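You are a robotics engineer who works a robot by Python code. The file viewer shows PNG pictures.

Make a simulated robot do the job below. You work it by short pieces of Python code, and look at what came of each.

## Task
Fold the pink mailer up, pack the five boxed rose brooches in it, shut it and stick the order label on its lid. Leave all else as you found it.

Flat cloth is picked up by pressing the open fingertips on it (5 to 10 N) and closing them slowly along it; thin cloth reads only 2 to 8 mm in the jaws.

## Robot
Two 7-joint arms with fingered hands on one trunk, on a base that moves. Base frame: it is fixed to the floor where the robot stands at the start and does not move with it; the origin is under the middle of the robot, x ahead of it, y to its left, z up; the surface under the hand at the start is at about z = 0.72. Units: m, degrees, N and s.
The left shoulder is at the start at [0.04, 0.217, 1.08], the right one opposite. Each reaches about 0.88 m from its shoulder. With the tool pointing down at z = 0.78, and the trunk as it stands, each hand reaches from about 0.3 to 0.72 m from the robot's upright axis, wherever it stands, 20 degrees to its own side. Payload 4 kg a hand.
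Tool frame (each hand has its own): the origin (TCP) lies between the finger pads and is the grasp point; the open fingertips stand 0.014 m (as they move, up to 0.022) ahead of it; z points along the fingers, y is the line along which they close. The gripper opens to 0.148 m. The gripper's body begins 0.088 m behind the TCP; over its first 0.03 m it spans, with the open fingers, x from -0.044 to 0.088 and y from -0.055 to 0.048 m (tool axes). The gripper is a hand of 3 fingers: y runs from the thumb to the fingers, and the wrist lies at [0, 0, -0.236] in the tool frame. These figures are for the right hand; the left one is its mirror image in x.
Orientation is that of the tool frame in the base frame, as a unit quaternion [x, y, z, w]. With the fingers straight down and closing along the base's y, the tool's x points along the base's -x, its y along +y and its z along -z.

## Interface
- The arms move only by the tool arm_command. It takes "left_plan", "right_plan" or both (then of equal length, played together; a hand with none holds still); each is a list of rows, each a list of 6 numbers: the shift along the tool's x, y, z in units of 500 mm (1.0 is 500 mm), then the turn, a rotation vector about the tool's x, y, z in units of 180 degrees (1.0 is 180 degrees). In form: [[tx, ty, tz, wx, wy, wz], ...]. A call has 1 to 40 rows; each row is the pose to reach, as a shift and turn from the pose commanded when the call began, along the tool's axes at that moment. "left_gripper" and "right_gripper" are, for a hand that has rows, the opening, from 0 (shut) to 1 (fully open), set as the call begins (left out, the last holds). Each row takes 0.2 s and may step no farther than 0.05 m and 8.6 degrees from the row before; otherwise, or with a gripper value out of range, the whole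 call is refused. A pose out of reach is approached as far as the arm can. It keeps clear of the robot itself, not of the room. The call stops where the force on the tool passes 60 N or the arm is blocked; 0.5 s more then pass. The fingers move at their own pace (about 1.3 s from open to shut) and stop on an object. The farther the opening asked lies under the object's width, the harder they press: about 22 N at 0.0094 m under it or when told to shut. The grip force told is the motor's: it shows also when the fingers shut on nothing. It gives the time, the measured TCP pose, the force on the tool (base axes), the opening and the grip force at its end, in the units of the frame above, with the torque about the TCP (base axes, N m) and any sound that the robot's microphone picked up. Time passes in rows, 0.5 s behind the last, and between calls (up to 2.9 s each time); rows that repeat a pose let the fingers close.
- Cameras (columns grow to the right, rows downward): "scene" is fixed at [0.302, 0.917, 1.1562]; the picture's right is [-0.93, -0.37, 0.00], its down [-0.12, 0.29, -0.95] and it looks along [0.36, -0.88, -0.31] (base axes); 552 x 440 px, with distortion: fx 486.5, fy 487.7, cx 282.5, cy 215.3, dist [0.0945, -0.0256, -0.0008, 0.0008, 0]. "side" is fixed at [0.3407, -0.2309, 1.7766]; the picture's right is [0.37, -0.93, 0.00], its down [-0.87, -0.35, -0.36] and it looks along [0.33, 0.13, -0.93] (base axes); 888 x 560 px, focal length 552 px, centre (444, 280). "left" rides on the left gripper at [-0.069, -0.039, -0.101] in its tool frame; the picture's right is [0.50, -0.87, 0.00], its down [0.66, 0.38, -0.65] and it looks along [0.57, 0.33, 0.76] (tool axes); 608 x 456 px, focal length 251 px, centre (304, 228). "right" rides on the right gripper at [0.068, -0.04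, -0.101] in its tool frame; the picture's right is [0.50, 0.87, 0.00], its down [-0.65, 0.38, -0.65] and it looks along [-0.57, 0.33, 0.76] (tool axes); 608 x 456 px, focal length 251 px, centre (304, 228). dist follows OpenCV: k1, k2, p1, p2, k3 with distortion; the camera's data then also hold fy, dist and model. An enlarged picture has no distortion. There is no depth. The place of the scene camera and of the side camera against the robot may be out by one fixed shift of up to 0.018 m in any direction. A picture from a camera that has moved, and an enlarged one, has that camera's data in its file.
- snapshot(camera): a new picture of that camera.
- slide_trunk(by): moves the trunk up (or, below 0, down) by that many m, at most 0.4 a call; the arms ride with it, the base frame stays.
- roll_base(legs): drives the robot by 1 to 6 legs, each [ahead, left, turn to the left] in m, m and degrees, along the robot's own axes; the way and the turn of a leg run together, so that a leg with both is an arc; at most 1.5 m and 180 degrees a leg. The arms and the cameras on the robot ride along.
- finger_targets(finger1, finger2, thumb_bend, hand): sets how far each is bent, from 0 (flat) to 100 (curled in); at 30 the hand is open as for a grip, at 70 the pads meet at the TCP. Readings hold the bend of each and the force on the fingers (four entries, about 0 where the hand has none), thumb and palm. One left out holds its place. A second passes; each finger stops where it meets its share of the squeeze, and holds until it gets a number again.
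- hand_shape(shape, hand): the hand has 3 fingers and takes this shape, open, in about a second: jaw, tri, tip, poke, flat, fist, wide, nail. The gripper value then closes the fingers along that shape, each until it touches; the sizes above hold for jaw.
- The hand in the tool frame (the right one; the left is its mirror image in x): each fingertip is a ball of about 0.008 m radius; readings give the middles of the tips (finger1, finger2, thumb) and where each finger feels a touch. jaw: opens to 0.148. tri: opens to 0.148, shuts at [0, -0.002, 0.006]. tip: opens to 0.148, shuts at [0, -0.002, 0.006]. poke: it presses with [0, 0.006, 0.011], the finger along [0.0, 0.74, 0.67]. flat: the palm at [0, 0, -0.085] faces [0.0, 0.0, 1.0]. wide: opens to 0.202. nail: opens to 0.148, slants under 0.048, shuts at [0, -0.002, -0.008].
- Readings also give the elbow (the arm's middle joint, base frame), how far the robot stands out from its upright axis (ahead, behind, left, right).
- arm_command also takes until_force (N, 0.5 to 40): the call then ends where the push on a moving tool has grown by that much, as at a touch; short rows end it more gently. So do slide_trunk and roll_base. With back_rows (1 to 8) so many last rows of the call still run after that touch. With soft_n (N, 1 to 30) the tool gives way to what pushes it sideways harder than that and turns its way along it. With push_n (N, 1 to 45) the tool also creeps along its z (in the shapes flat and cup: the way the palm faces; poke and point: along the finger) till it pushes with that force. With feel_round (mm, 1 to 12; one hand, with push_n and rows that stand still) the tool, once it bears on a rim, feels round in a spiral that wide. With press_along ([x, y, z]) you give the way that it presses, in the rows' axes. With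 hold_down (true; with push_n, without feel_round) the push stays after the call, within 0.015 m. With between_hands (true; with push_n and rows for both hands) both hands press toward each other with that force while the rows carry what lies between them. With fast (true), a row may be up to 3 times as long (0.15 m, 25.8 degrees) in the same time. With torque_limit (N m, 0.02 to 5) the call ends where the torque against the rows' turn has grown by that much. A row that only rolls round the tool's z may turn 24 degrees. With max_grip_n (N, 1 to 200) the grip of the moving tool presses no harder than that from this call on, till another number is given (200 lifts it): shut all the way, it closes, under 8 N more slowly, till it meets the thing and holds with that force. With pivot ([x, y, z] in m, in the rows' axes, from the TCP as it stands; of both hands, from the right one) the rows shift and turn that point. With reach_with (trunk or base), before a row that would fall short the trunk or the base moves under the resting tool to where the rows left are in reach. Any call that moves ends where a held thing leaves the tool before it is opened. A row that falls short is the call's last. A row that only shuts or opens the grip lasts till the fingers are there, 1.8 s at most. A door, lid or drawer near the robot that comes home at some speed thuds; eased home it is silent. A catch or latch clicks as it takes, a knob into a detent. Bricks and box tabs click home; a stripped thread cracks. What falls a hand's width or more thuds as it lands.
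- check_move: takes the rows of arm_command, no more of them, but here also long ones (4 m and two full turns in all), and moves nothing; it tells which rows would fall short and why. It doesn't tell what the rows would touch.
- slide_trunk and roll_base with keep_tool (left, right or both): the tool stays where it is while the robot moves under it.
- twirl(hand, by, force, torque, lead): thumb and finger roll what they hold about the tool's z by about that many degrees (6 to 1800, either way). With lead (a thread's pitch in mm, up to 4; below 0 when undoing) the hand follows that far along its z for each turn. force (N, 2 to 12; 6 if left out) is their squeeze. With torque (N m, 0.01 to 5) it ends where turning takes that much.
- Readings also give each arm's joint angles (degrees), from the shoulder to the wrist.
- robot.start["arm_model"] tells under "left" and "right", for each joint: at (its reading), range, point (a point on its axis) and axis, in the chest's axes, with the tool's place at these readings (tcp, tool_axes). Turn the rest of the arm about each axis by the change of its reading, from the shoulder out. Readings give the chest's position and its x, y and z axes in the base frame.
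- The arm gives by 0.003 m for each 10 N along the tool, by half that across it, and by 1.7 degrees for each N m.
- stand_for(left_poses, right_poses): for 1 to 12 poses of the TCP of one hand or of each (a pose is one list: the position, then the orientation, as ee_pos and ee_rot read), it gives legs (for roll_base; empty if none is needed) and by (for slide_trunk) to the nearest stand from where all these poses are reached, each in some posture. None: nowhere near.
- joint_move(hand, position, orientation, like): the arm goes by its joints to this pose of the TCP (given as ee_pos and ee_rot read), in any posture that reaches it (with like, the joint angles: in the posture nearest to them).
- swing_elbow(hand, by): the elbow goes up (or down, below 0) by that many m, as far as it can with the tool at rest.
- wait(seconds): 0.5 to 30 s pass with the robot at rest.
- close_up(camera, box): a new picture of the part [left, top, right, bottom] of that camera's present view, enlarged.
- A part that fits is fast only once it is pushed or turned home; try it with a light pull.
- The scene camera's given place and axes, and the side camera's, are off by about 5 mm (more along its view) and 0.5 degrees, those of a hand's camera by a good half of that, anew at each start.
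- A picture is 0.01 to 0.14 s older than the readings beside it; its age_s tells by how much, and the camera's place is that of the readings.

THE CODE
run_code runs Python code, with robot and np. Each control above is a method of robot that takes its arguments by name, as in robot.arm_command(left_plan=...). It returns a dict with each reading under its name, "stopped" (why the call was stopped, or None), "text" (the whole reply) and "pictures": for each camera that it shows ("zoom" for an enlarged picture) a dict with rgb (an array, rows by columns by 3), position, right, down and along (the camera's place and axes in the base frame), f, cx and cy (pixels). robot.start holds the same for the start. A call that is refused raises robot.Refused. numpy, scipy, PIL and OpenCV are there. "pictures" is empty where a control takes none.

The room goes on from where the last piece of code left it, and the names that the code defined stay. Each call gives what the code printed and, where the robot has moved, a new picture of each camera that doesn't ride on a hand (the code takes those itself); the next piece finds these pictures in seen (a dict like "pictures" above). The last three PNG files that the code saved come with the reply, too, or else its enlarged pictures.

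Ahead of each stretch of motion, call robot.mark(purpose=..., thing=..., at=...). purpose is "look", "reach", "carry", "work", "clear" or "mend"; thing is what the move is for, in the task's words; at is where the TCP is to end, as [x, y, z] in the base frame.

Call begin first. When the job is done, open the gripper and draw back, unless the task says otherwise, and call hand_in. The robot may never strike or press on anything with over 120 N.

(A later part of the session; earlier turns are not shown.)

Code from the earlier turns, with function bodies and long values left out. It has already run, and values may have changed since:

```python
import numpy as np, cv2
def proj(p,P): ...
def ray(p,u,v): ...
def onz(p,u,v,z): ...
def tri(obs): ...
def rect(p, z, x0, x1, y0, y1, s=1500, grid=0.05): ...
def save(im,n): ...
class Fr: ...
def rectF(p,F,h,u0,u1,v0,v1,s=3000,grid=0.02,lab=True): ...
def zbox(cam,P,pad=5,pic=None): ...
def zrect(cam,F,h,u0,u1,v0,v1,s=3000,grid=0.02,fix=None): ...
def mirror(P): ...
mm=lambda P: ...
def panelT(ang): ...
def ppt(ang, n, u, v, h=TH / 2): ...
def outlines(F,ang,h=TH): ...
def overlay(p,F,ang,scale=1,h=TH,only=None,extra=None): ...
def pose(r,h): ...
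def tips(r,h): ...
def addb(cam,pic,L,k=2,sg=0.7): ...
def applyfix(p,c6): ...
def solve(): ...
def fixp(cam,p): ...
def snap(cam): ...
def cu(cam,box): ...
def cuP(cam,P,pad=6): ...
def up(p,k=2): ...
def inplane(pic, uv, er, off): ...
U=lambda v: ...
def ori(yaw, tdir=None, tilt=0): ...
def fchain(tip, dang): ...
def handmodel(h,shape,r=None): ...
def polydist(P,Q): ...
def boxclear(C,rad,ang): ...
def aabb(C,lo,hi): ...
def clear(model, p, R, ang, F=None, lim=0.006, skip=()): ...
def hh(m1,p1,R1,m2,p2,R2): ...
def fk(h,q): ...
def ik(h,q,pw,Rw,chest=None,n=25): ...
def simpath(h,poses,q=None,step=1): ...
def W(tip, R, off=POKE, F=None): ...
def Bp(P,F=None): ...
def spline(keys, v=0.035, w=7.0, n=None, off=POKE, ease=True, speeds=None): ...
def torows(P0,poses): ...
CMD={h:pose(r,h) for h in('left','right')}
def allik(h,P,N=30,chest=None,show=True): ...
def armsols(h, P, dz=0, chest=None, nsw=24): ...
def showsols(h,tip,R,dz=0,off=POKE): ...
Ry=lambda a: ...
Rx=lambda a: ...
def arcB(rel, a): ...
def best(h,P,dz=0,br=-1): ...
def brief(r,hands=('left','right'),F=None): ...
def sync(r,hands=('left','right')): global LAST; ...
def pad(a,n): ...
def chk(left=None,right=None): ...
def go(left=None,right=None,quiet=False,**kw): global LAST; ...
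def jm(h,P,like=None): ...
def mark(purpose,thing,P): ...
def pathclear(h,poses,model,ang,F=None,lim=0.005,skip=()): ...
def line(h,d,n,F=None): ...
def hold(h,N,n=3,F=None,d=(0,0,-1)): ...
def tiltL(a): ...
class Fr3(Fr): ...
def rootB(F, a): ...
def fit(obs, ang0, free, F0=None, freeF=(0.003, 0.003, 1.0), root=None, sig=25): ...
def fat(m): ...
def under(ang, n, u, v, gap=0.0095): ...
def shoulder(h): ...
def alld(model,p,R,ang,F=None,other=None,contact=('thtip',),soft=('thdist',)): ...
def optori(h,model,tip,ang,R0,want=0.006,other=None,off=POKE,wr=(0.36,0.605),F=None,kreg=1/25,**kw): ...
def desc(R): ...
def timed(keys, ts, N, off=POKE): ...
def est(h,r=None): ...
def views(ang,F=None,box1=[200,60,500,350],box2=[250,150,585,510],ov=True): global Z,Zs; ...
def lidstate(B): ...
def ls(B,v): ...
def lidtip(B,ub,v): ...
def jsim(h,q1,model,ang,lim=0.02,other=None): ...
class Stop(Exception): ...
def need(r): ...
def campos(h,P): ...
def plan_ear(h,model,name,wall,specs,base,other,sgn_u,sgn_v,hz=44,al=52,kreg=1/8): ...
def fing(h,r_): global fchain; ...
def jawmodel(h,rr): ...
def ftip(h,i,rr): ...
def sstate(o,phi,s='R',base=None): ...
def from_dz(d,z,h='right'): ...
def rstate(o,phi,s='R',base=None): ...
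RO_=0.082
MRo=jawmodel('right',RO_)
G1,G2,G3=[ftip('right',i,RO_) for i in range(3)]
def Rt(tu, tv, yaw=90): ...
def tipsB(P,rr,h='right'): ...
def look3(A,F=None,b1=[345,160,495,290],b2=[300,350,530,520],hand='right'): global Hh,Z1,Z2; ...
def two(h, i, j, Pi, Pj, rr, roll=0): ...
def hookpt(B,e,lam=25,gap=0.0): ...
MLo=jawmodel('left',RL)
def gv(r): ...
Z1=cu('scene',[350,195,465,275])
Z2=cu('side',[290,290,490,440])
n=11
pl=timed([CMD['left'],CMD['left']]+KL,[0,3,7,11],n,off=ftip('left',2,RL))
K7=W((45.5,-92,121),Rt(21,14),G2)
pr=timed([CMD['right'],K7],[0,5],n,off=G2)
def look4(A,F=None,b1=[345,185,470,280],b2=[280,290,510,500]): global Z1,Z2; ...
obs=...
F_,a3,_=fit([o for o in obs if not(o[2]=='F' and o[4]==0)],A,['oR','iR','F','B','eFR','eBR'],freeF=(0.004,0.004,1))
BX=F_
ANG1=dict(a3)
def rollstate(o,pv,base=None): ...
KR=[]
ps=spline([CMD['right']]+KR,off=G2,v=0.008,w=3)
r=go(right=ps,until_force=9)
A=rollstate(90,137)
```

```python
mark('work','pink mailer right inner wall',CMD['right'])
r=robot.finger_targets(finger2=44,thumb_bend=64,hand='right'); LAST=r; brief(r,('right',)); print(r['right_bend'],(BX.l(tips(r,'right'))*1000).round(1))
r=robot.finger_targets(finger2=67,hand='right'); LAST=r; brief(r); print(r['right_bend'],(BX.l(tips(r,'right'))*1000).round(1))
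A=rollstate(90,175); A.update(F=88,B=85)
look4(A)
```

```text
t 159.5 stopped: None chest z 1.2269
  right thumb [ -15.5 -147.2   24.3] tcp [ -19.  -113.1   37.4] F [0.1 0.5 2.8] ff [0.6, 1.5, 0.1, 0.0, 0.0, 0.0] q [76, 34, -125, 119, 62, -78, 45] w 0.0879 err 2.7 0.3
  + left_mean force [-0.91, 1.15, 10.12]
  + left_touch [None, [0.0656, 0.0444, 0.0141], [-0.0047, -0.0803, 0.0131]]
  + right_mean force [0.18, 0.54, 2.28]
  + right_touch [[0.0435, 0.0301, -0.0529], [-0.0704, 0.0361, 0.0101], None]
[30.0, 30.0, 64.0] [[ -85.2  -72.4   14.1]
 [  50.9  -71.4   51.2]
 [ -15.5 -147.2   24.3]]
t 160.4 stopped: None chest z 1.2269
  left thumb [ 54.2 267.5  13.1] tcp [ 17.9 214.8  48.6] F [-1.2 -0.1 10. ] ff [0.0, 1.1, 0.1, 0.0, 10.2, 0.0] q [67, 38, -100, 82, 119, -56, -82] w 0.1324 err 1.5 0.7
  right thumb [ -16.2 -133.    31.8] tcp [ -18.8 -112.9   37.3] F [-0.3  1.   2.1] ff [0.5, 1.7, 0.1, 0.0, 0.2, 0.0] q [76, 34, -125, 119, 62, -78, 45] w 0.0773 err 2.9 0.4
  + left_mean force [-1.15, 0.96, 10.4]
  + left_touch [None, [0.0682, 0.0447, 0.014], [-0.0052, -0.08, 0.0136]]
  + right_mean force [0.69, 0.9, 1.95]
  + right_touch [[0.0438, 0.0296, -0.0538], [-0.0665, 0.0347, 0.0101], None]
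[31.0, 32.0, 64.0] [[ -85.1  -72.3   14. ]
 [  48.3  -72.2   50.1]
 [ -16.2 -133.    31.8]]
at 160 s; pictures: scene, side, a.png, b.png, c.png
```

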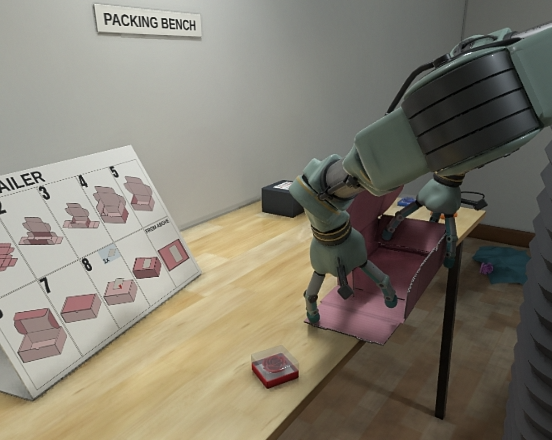

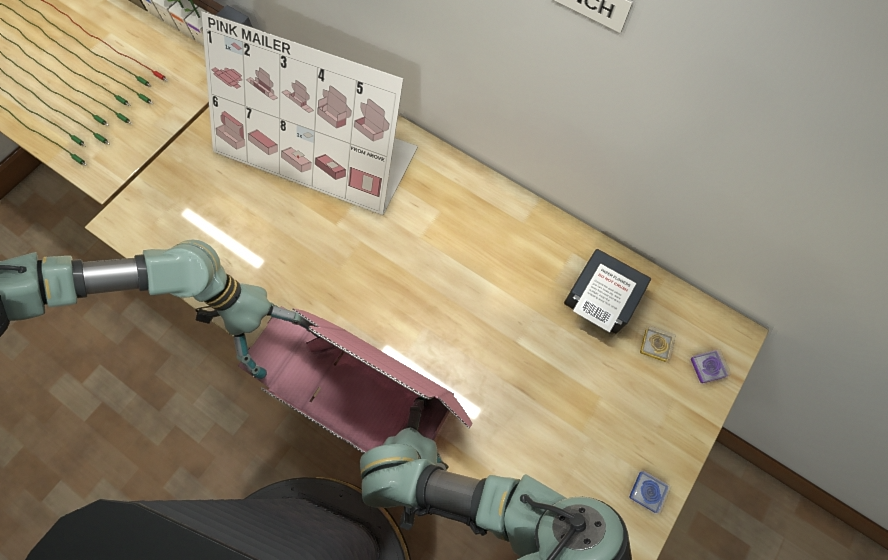

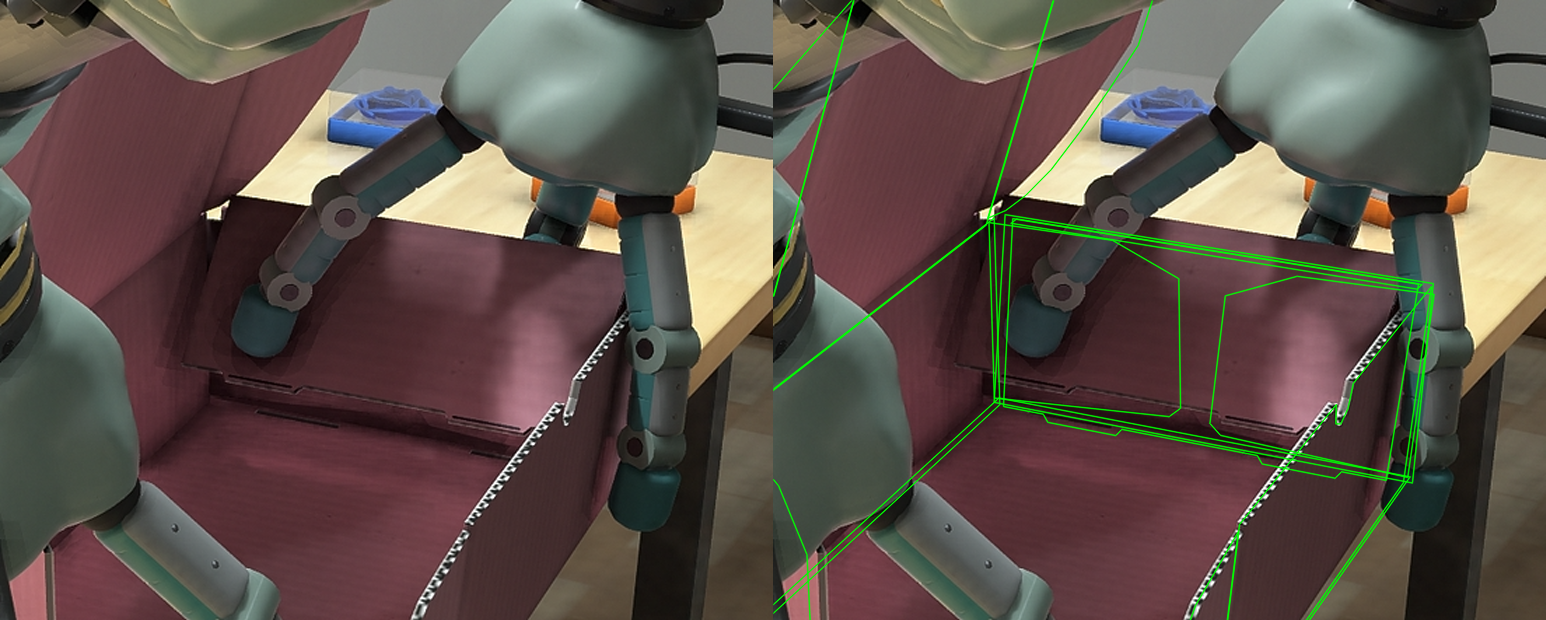

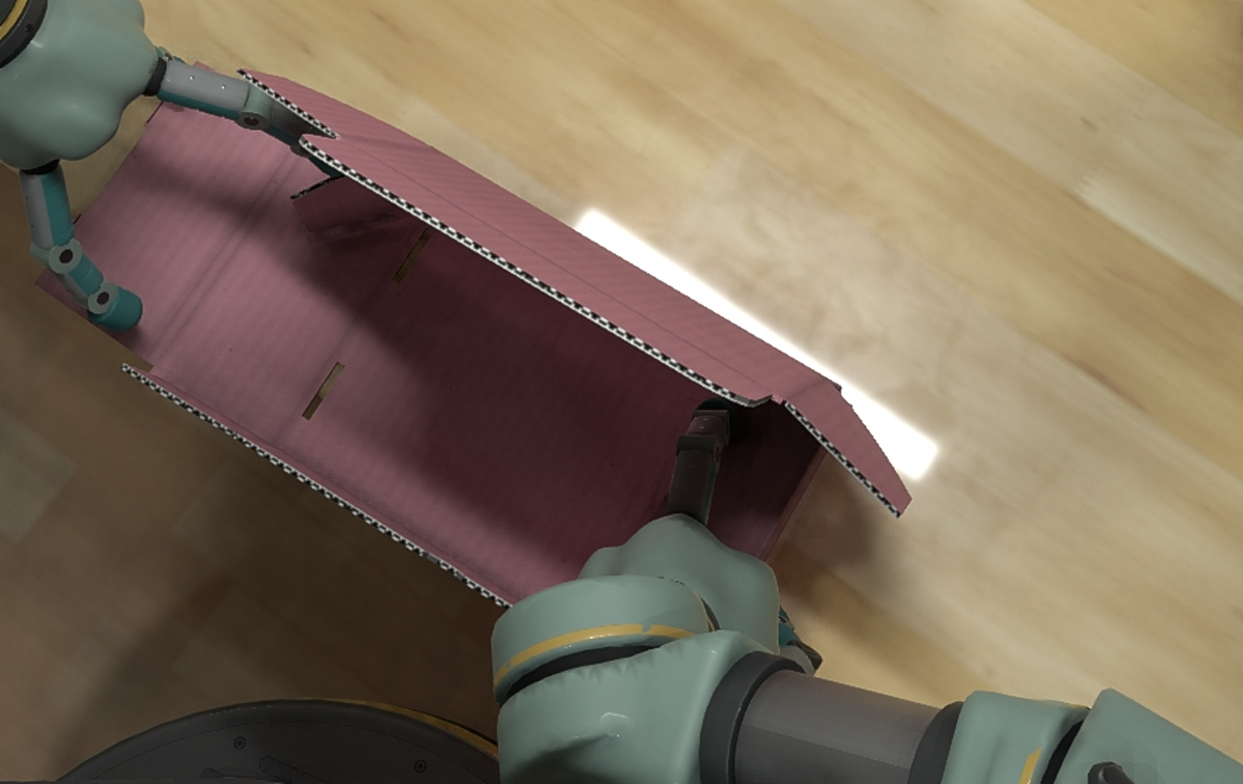

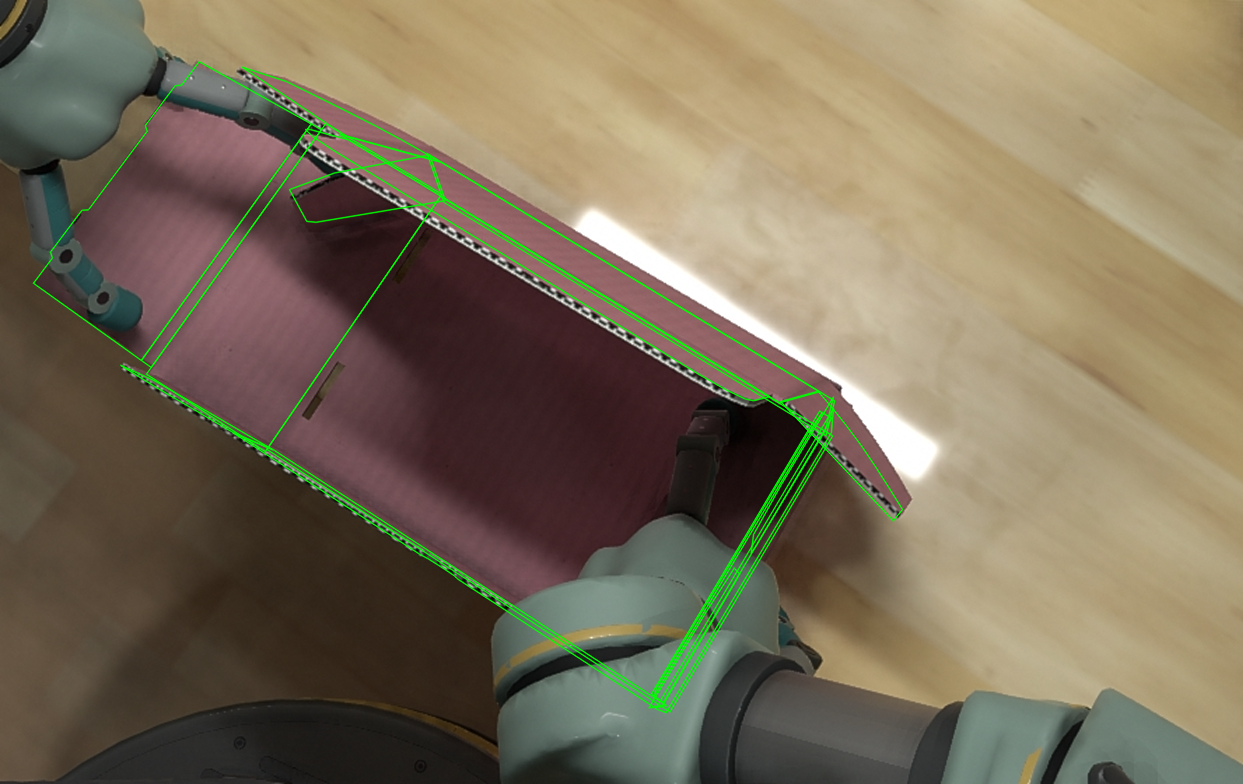

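```python
r=robot.wait(seconds=1.0); LAST=r; brief(r,('right',)); print(r['right_bend'],r['right_gripper_force'],(BX.l(tips(r,'right'))*1000).round(1))
```

```text
t 161.4 stopped: None chest z 1.2269
  right thumb [ -16.2 -133.2   31.9] tcp [ -18.9 -113.1   37.3] F [-0.5 -0.3  1.6] ff [0.4, 1.6, 0.0, 0.1, 0.1, 0.0] q [76, 34, -125, 119, 62, -78, 45] w 0.0772 err 2.8 0.4
  + left_mean force [-0.96, 0.18, 9.97]
  + left_touch [None, [0.0672, 0.0428, 0.0135], [-0.0047, -0.0805, 0.0127]]
  + right_mean force [-0.07, 0.53, 1.92]
  + right_touch [[0.0444, 0.0302, -0.0524], [-0.0668, 0.0348, 0.0099], None]
[31.0, 32.0, 64.0] 1.0 [[ -85.1  -72.5   13.7]
 [  48.2  -72.4   50.1]
 [ -16.2 -133.2   31.9]]
at 161 s; pictures: scene, side
```

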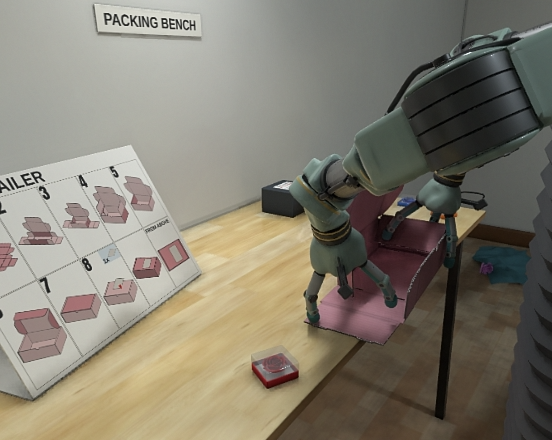

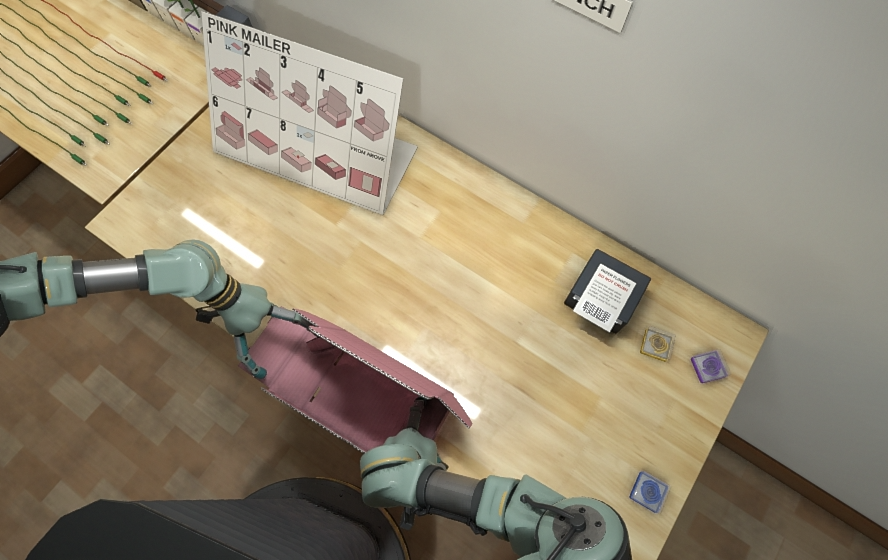

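```python
r=robot.finger_targets(finger2=68,thumb_bend=67,hand='right'); LAST=r; brief(r,('right',)); print(r['right_bend'],r['right_gripper_force'],(BX.l(tips(r,'right'))*1000).round(1))
look4(A)
```

```text
t 162.8 stopped: None chest z 1.2272
  right thumb [ -19.2 -124.5   33.5] tcp [ -19.8 -114.9   36.3] F [-1.6 -4.4  0.5] ff [1.7, 1.6, 0.0, 0.1, 6.0, 0.1] q [76, 35, -125, 119, 62, -77, 45] w 0.0716 err 2.6 0.6
  + left_mean force [-0.35, 1.18, 10.12]
  + left_touch [None, [0.0658, 0.0431, 0.0142], [-0.0051, -0.0816, 0.0128]]
  + right_mean force [-1.28, -3.33, 0.87]
  + right_touch [[0.0437, 0.0302, -0.0547], [-0.0606, 0.032, 0.0096], [0.0005, -0.0038, 0.0028]]
[30.0, 35.0, 67.0] 5.0 [[ -86.2  -74.5   13.1]
 [  41.8  -77.1   46.3]
 [ -19.2 -124.5   33.5]]
at 163 s; pictures: scene, side, a.png, b.png, c.png
```

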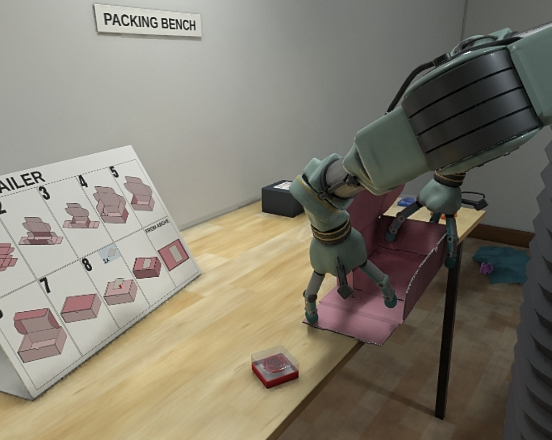

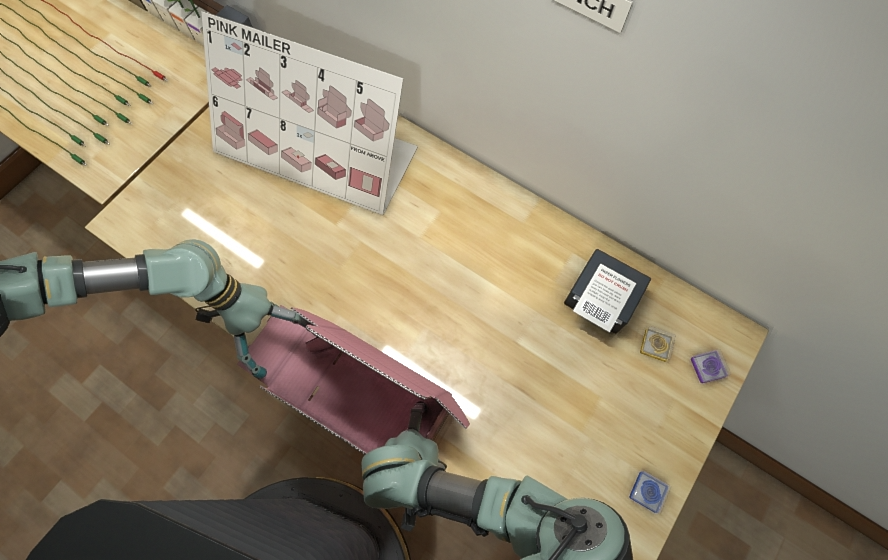

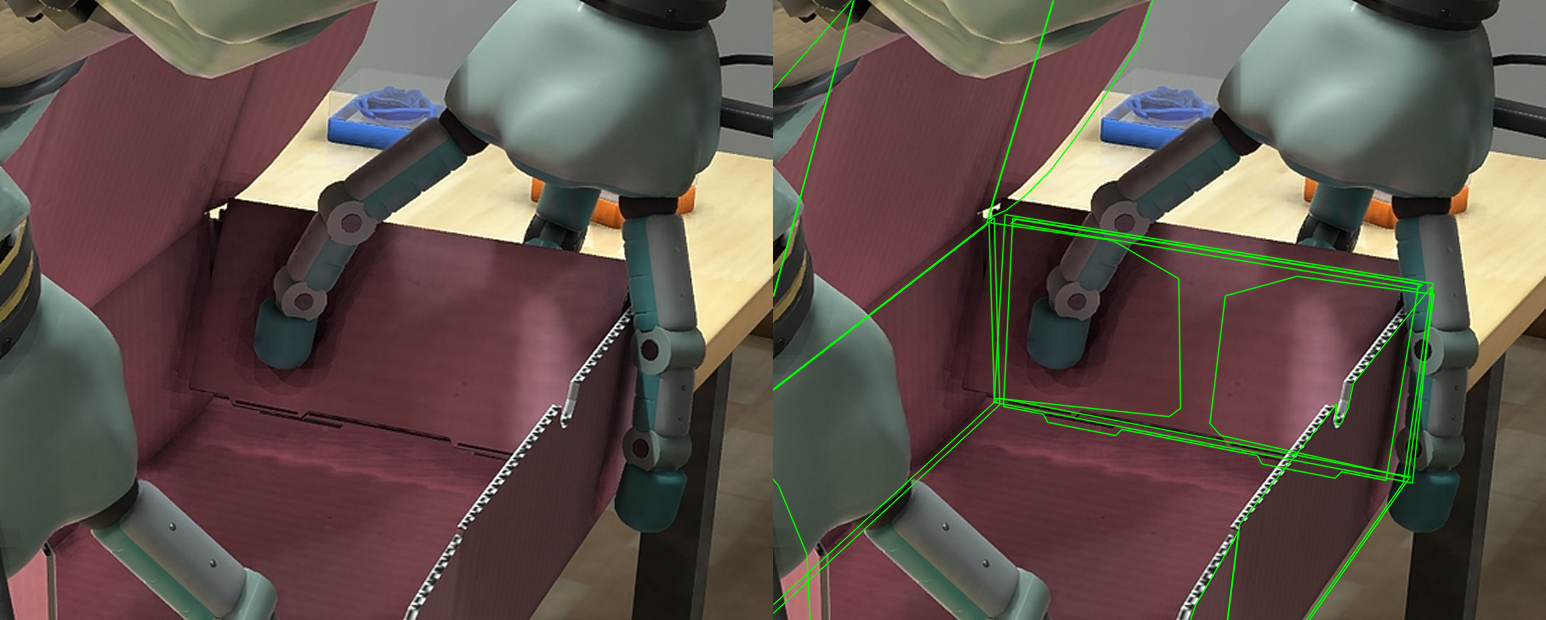

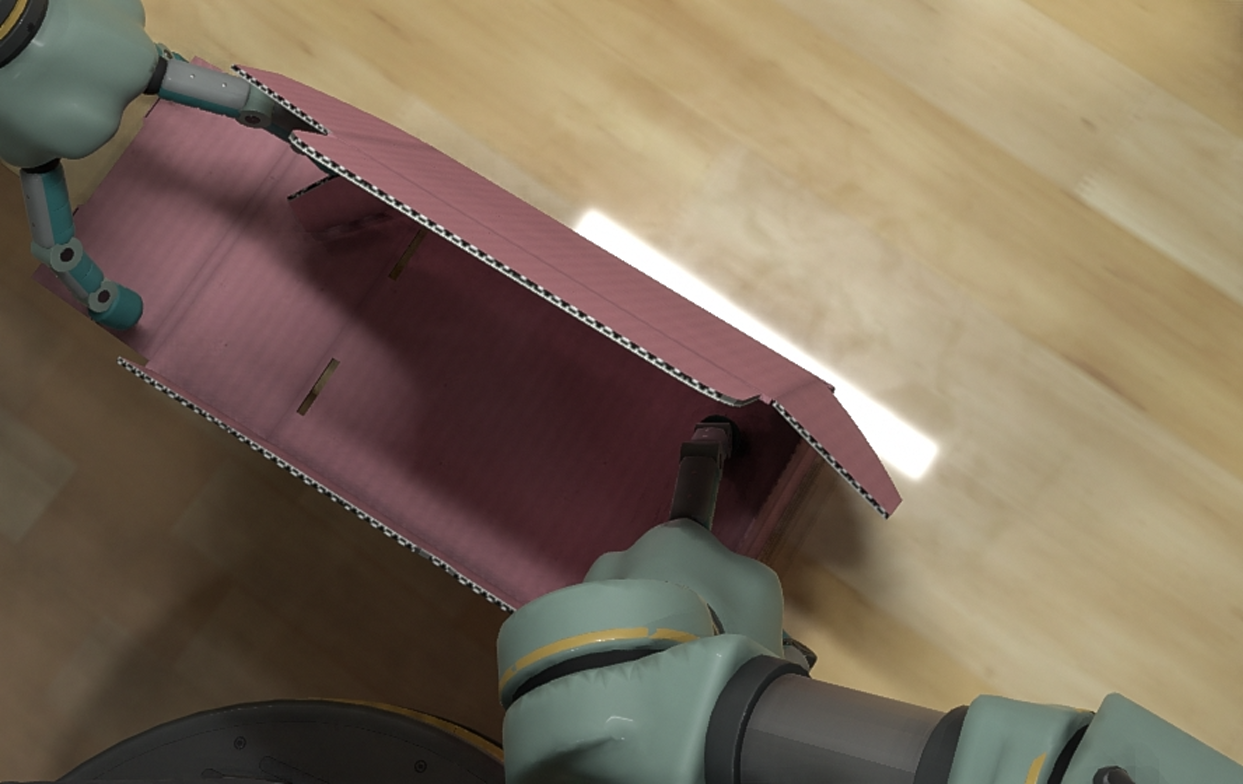

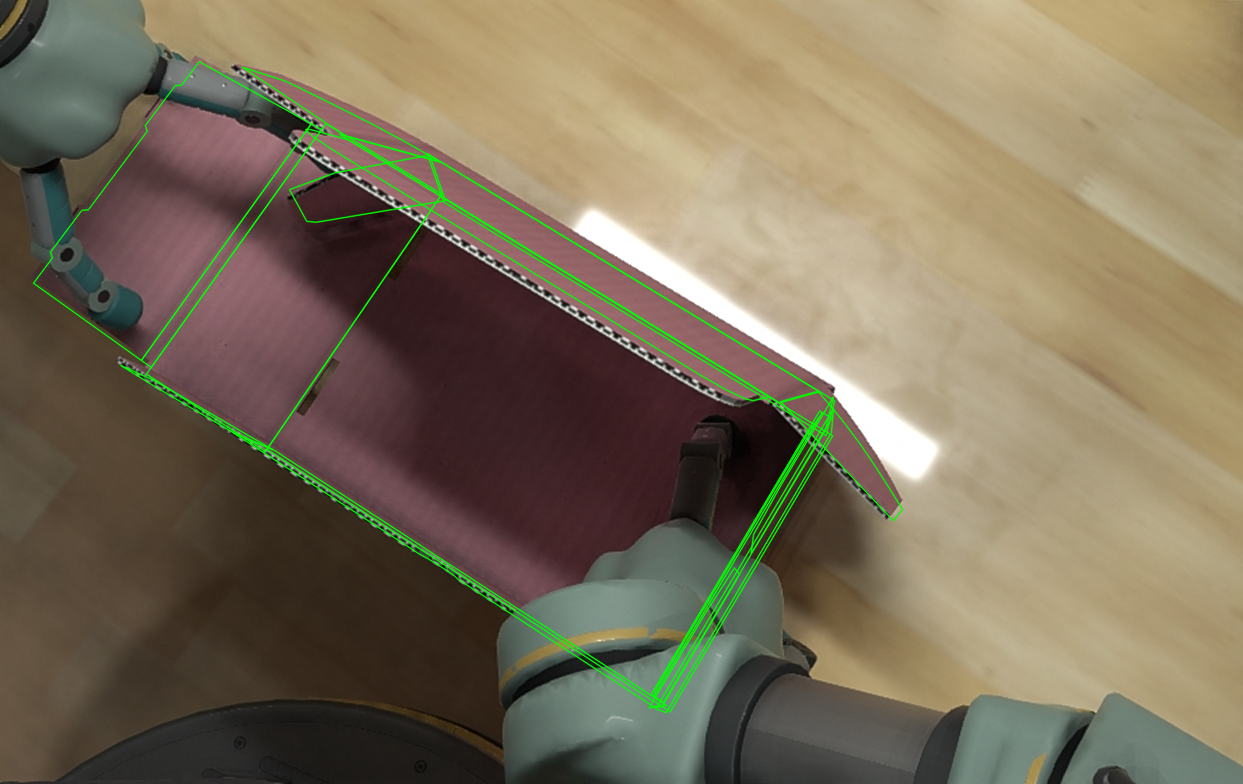

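```python
CMD['right']=est('right')
ps=line('right',(0,-2,-2),5); mark('work','pink mailer right inner wall',ps[-1])
r=go(right=ps,max_grip_n=25); print(r['right_bend'],r['right_gripper_force'],(BX.l(tips(r,'right'))*1000).round(1))
```

```text
t 164.1 stopped: None chest z 1.2279
  left thumb [ 55.3 270.6  13.3] tcp [ 19.4 216.1  50.1] F [1.2 3.1 8.7] ff [0.1, 0.9, 0.1, 0.1, 9.6, 0.0] q [67, 38, -100, 82, 119, -56, -82] w 0.1322 err 3.3 0.6
  right thumb [ -18.7 -128.1   29.2] tcp [ -19.9 -113.5   35. ] F [0.5 1.  1.7] ff [1.3, 1.7, 0.0, 0.0, 0.2, 0.0] q [76, 35, -125, 119, 61, -77, 45] w 0.0746 err 2.9 0.3
  > right joints allow a turn about the tool's z of: [140.0, -230.0]
  + left_touch [None, [0.0671, 0.0444, 0.014], [-0.0046, -0.0802, 0.0129]]
  + right_touch [[0.0448, 0.0294, -0.0543], [-0.0584, 0.0308, 0.0108], None]
[30.0, 37.0, 67.0] 1.9 [[ -86.2  -72.9   11.6]
 [  39.6  -77.3   43.3]
 [ -18.7 -128.1   29.2]]
at 164 s; pictures: scene, side
```

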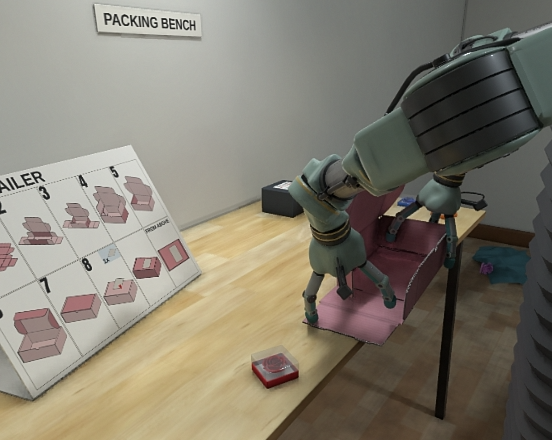

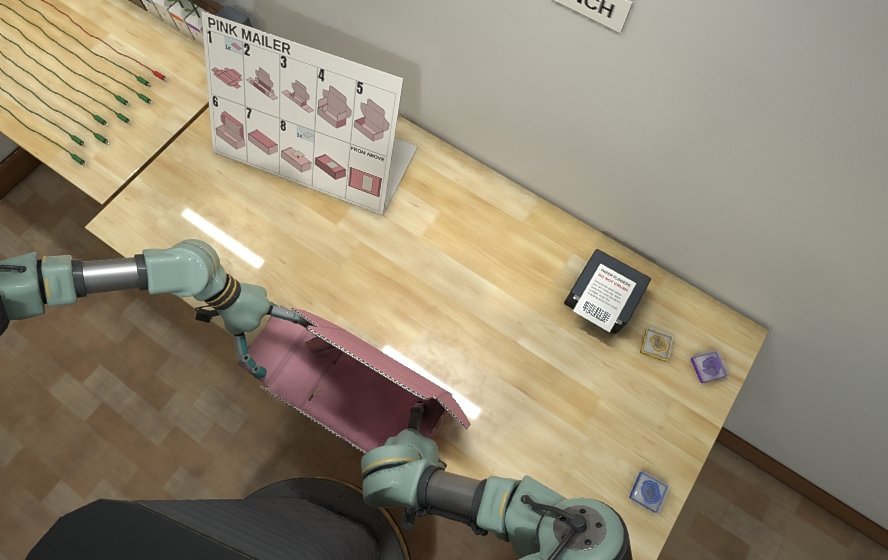

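```python
r=robot.finger_targets(finger2=68,hand='right'); LAST=r; brief(r,('right',)); print(r['right_bend'],r['right_gripper_force'],(BX.l(tips(r,'right'))*1000).round(1))
```

```text
t 165.2 stopped: None chest z 1.2279
  right thumb [ -17.8 -127.4   28.5] tcp [ -19.9 -114.5   35.2] F [-0.9  1.   2. ] ff [1.5, 1.7, 0.0, 0.0, 1.4, 0.0] q [76, 35, -125, 119, 62, -77, 45] w 0.0726 err 2.1 0.1
  + left_mean force [2.03, 2.41, 9.37]
  + left_touch [None, [0.0662, 0.0439, 0.014], [-0.0046, -0.0793, 0.013]]
  + right_mean force [-0.09, 1.92, 1.65]
  + right_touch [[0.044, 0.0299, -0.0543], [-0.0534, 0.0258, 0.0121], [0.0002, -0.0054, 0.0057]]
[31.0, 40.0, 68.0] 2.3 [[ -85.9  -74.1   11.9]
 [  35.3  -81.3   41.2]
 [ -17.8 -127.4   28.5]]
at 165 s; pictures: scene, side
```

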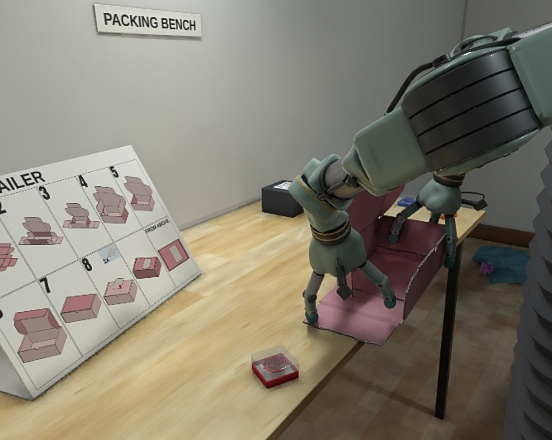

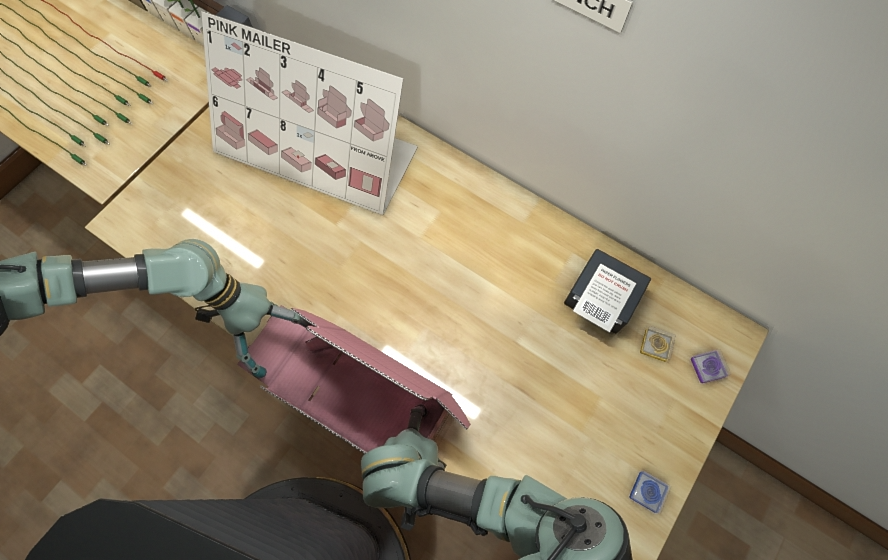

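```python
A=rollstate(90,148); A.update(F=88,B=85)
look4(A)
```

```text
at 165 s; pictures: a.png, b.png, c.png
```

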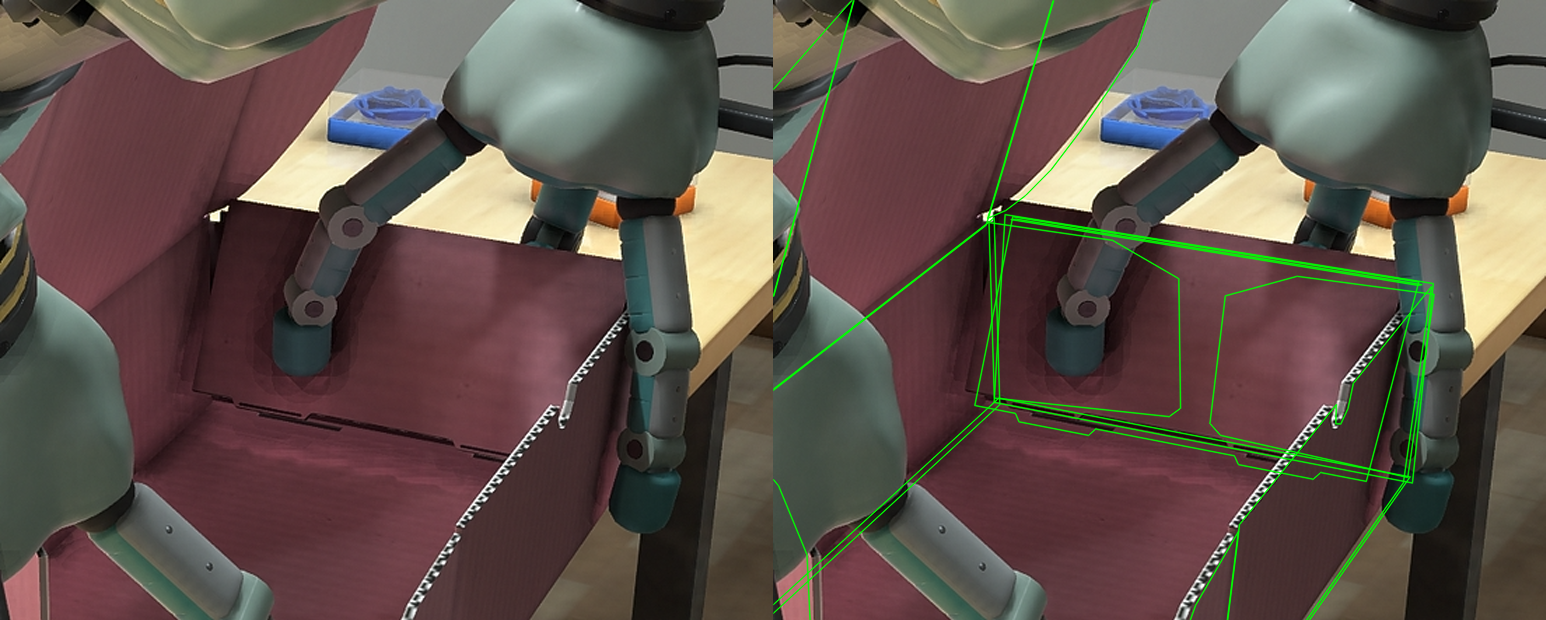

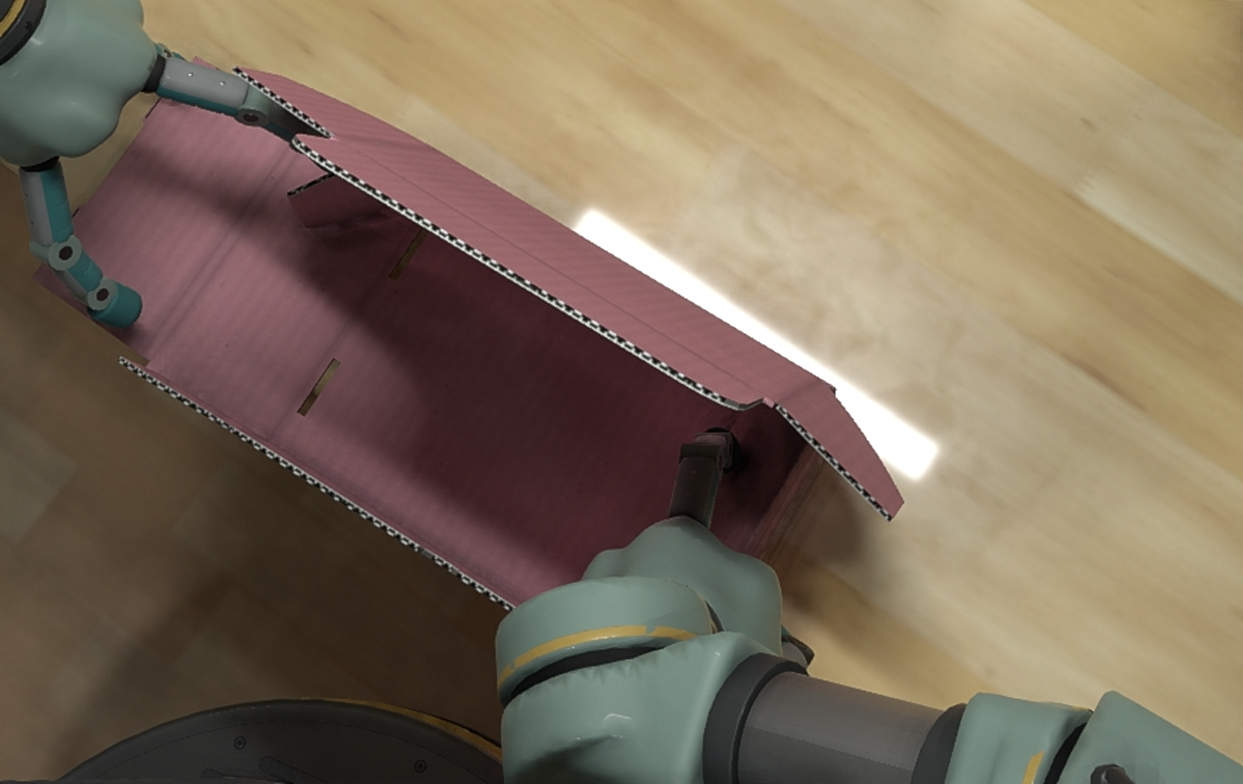

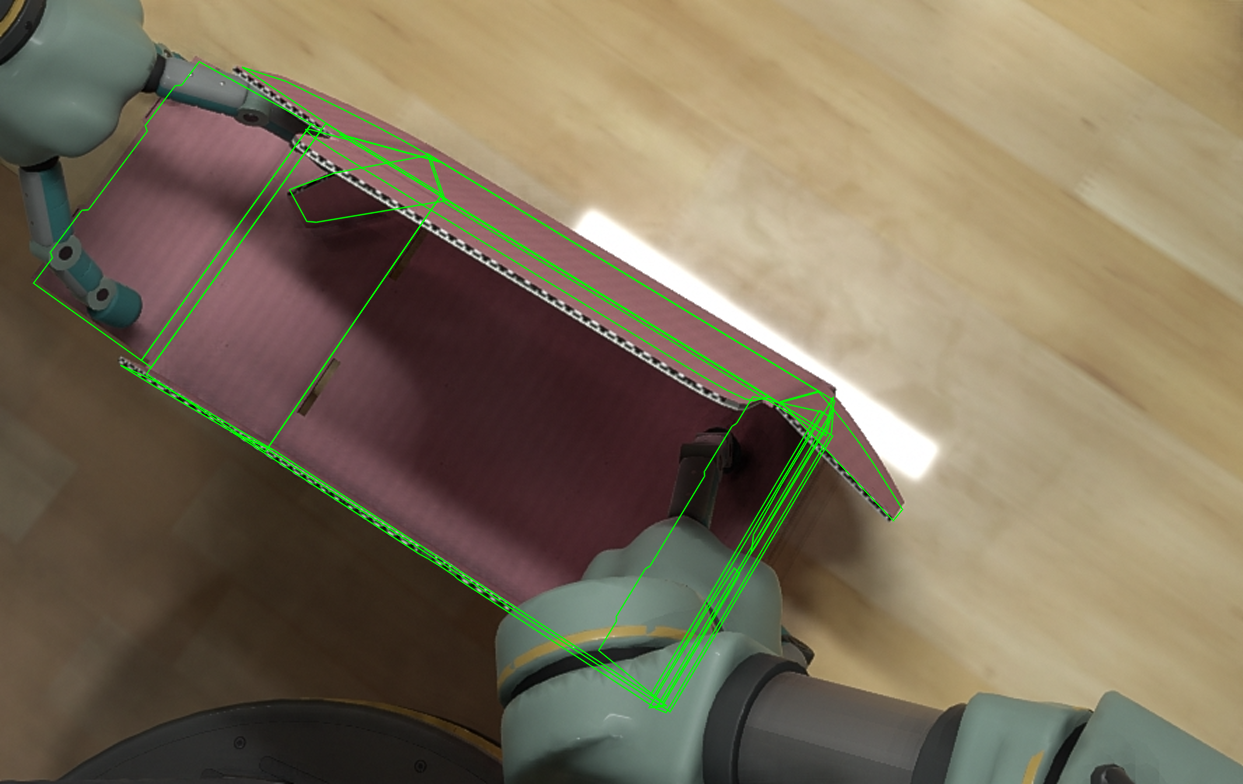

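```python
obs=[(Z2,1.4,'base',40,113.5,3,407.5,254),(Z2,1.4,'base',-40,113.5,3,319,387),(Z1,1.4,'base',40,-113.5,3,300,421),(Z1,1.4,'F',-150.6,10.5,1.5,556,406),(Z2,1.4,'F',-150.6,10.5,1.5,417,549),
(Z1,1.4,'iR',70.5,-273.8,0,193,389),(Z1,1.4,'iR',73.4,-201.5,0,231,199),(Z1,1.4,'B',150,-117,1.5,209,213),(Z2,1.4,'B',150,-117,0,834,389)]
F_,a3,_=fit(obs,A,['oR','sR','iR','F','B'],freeF=(0.005,0.005,1.5))
BX=F_; ANG1=dict(a3); CMD['right']=est('right'); CMD['left']=est('left')
ft=np.array(LAST['right_fingertips']); rr=np.linalg.norm(ft[:,:2],axis=1); print(ft,rr)
def tipsF(P,ft): p,R=Bp(P); return ((ft@R.T+p)*1000).round(1).tolist()
print(tipsF(CMD['right'],ft),desc(Bp(CMD['right'])[1]))
Mx=jawmodel('right',rr); m1=np.array([n[:2]=='f1' for n in Mx[2]])
KR=[]
for yaw,tu,hth,pv in((80,12,25,163),(68,9,22,180)):
    a=rollstate(90,pv); a['F']=88; q=np.array([-30,-130,hth],float); R=Rt(tu,0,yaw)
    for it in range(3):
        P=W(q,R,ft[2]); p,_R=Bp(P); C=Mx[0]@R.T+p; q[0]+=boxclear(C,Mx[1],a)['F'][m1].min()*1000+1.0
    KR.append(P); print(tipsF(P,ft),clear(Mx,*Bp(P),a,lim=0.008),best('right',P,0,-1))
```

```text
shift [3.3 2.7 0. ] turn 0.47 {'B': 86.9, 'lid': 18.0, 'fR': 17.5, 'F': 87.8, 'eFR': 90.0, 'eBR': 90.0, 'eFL': -2.5, 'eBL': 42.0, 'oR': 84.3, 'sR': 53.0, 'iR': 98.5} res mm [0.6, -0.0, 0.0, 0.1, -0.2, 0.4, 0.2, -0.0, 0.3, -0.1, -0.0, -0.1, 0.4, 1.2, 0.1, 2.2, -0.1, -0.4]
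[[ 0.0694  0.041   0.0057]
 [-0.0552  0.0327  0.0083]
 [-0.0002 -0.0129  0.007 ]] [0.0806062  0.06415863 0.01290155]
[[-89.9, -76.1, 11.9], [31.3, -84.3, 41.2], [-22.2, -129.9, 28.5]] [90, 0, 15]
[[-88.4, -64.8, 14.0], [30.8, -94.6, 36.6], [-30.2, -130.0, 25.0]] {'base:f1tip': 6.9, 'F:f1tip': 1.1, 'F:f1dist': 1.1, 'F:f1prox': -1.0, 'F:f1mid': 2.1, 'eFR:thdist': 4.6, 'eFR:thtip': 2.0, 'oR:thdist': 1.6, 'oR:thtip': -1.0, 'iR:f2dist': -3.3, 'iR:f2tip': -4.8, 'iR:f2mid': 2.2} ([64, 40, -107, 116, 67, -86, 44], 28)
[[-88.1, -54.0, 16.3], [23.4, -108.3, 31.4], [-44.1, -130.0, 22.0]] {'F:f1tip': 0.8, 'F:f1dist': 0.6, 'F:f1prox': -1.7, 'F:f1mid': 1.5, 'eBR:f2dist': -3.0, 'eBR:f2tip': -3.0, 'eBR:f2mid': -2.0, 'eFR:thdist': 4.4, 'eFR:thtip': 1.9, 'oR:f2prox': 6.2, 'oR:thdist': 1.4, 'oR:f2tip': -0.0, 'oR:f2dist': -0.0, 'oR:thtip': -1.1, 'oR:f2mid': 1.0, 'sR:f2prox': 2.2, 'sR:f2mid': -3.1, 'iR:f2prox': 3.0, 'iR:thdist': 7.9, 'iR:f2tip': -6.5, 'iR:f2dist': -6.5, 'iR:thtip': 5.4, 'iR:f2mid': -5.5} ([64, 40, -107, 116, 70, -85, 54], 28)
at 165 s; pictures: none, as the robot has not moved
```

```python
KR=[]
for yaw,tu,tv,hth,pv in((81,13,-5,27,163),(70,11,-10,25,180)):
    a=rollstate(90,pv); a['F']=88; q=np.array([-30,-129.5,hth],float); R=Rt(tu,tv,yaw)
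    for it in range(3):
        P=W(q,R,ft[2]); p,_R=Bp(P); C=Mx[0]@R.T+p; q[0]+=boxclear(C,Mx[1],a)['F'][m1].min()*1000+0.5
    KR.append(P); print(tipsF(P,ft),clear(Mx,*Bp(P),a,lim=0.004),best('right',P,0,-1),np.linalg.norm(campos('right',P)[:2]).round(3),hh(Mx,*Bp(P),MLo,*Bp(CMD['left'])))
ps=spline([CMD['right']]+KR,off=ft[2],v=0.006,w=2.6); print(len(ps),chk(right=ps))
```

```text
[[-89.7, -66.1, 9.2], [29.3, -92.7, 36.4], [-31.3, -129.5, 27.0]] {'F:f1tip': 2.6, 'F:f1dist': 2.7, 'F:f1prox': -0.5, 'F:f1mid': 3.9, 'eFR:thdist': 3.6, 'eFR:thtip': 1.4, 'oR:thdist': 0.6, 'oR:thtip': -1.6, 'iR:f2dist': -0.9, 'iR:f2tip': -2.8} ([64, 36, -108, 116, 71, -94, 48], 28) 0.342 (225, 'f2prox', 'f2tip')
[[-89.8, -56.7, 4.5], [22.0, -104.9, 32.4], [-44.7, -129.5, 25.0]] {'F:f1tip': 3.0, 'F:f1dist': 3.0, 'F:f1prox': -0.5, 'eBR:f2dist': 1.7, 'eBR:f2tip': 0.8, 'eFR:thdist': 2.9, 'eFR:thtip': 1.3, 'oR:f2tip': 3.8, 'oR:thtip': -1.7, 'oR:thdist': -0.1, 'iR:f2dist': -1.8, 'iR:f2tip': -2.7, 'iR:f2mid': 1.9} ([64, 33, -108, 114, 77, -101, 63], 30) 0.321 (224, 'palm', 'f2tip')
11 every row is in reach
right fingertips at the last pose, as now bent (base frame): [[0.345, -0.11, 0.724], [0.447, -0.175, 0.752], [0.377, -0.188, 0.744]]
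at 165 s; pictures: scene, side
```

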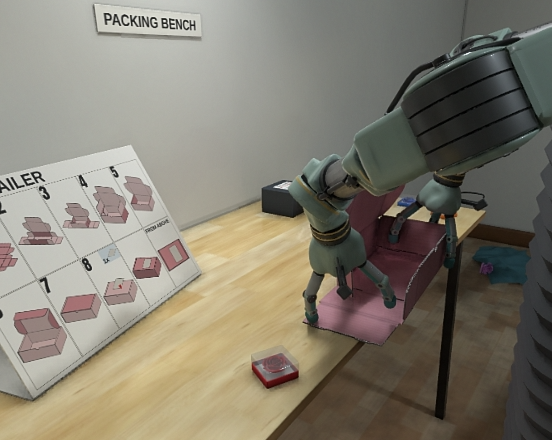

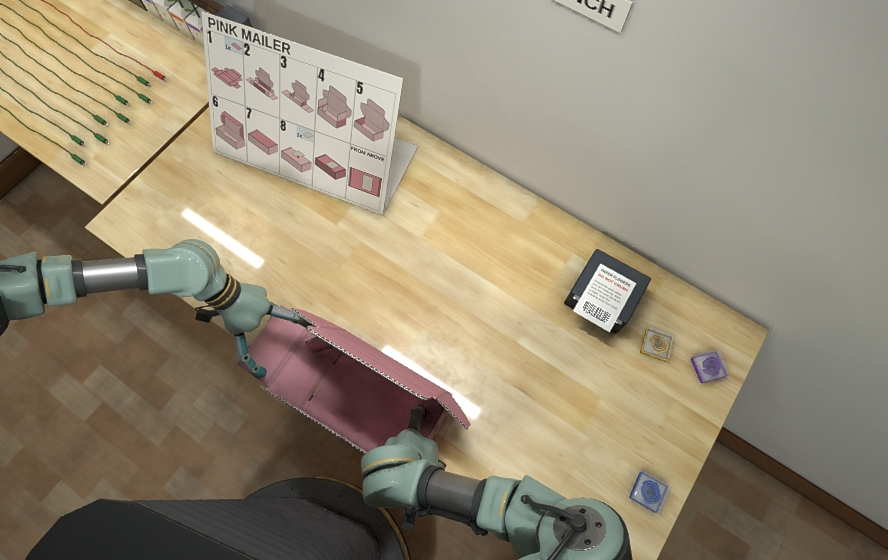

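```python
mark('work','pink mailer right inner wall',ps[-1]); r=go(right=ps,until_force=12)
print(r['right_bend'],r['right_gripper_force'],(BX.l(tips(r,'right'))*1000).round(1))
A=rollstate(90,180); A.update(F=88,B=87)
look4(A)
```

```text
t 168.1 stopped: None chest z 1.228
  left thumb [ 54.6 264.3  13.5] tcp [ 18.5 212.1  49.9] F [2.6 0.9 9.7] ff [0.0, 0.7, 0.0, 0.0, 8.1, 0.0] q [67, 38, -100, 82, 119, -56, -82] w 0.1314 err 2.2 0.4
  right thumb [ -44.8 -129.    28.2] tcp [ -41.7 -113.9   33.5] F [-1.3  1.6  3.2] ff [4.1, 5.8, 0.1, 0.0, 1.2, 0.1] q [76, 28, -125, 116, 75, -88, 68] w 0.0738 err 3.8 1.3
  > right joints allow a turn about the tool's z of: [110.0, -240.0]
  + left_touch [None, [0.0664, 0.0426, 0.0135], [-0.0051, -0.0779, 0.013]]
  + right_touch [[0.0425, 0.0304, -0.0586], [-0.0597, 0.0345, 0.0103], [0.0015, -0.0082, 0.0058]]
[31.0, 37.0, 67.0] 5.7 [[ -92.9  -56.6    5.6]
 [  24.4  -97.3   37.7]
 [ -44.8 -129.    28.2]]
at 168 s; pictures: scene, side, a.png, b.png, c.png
```

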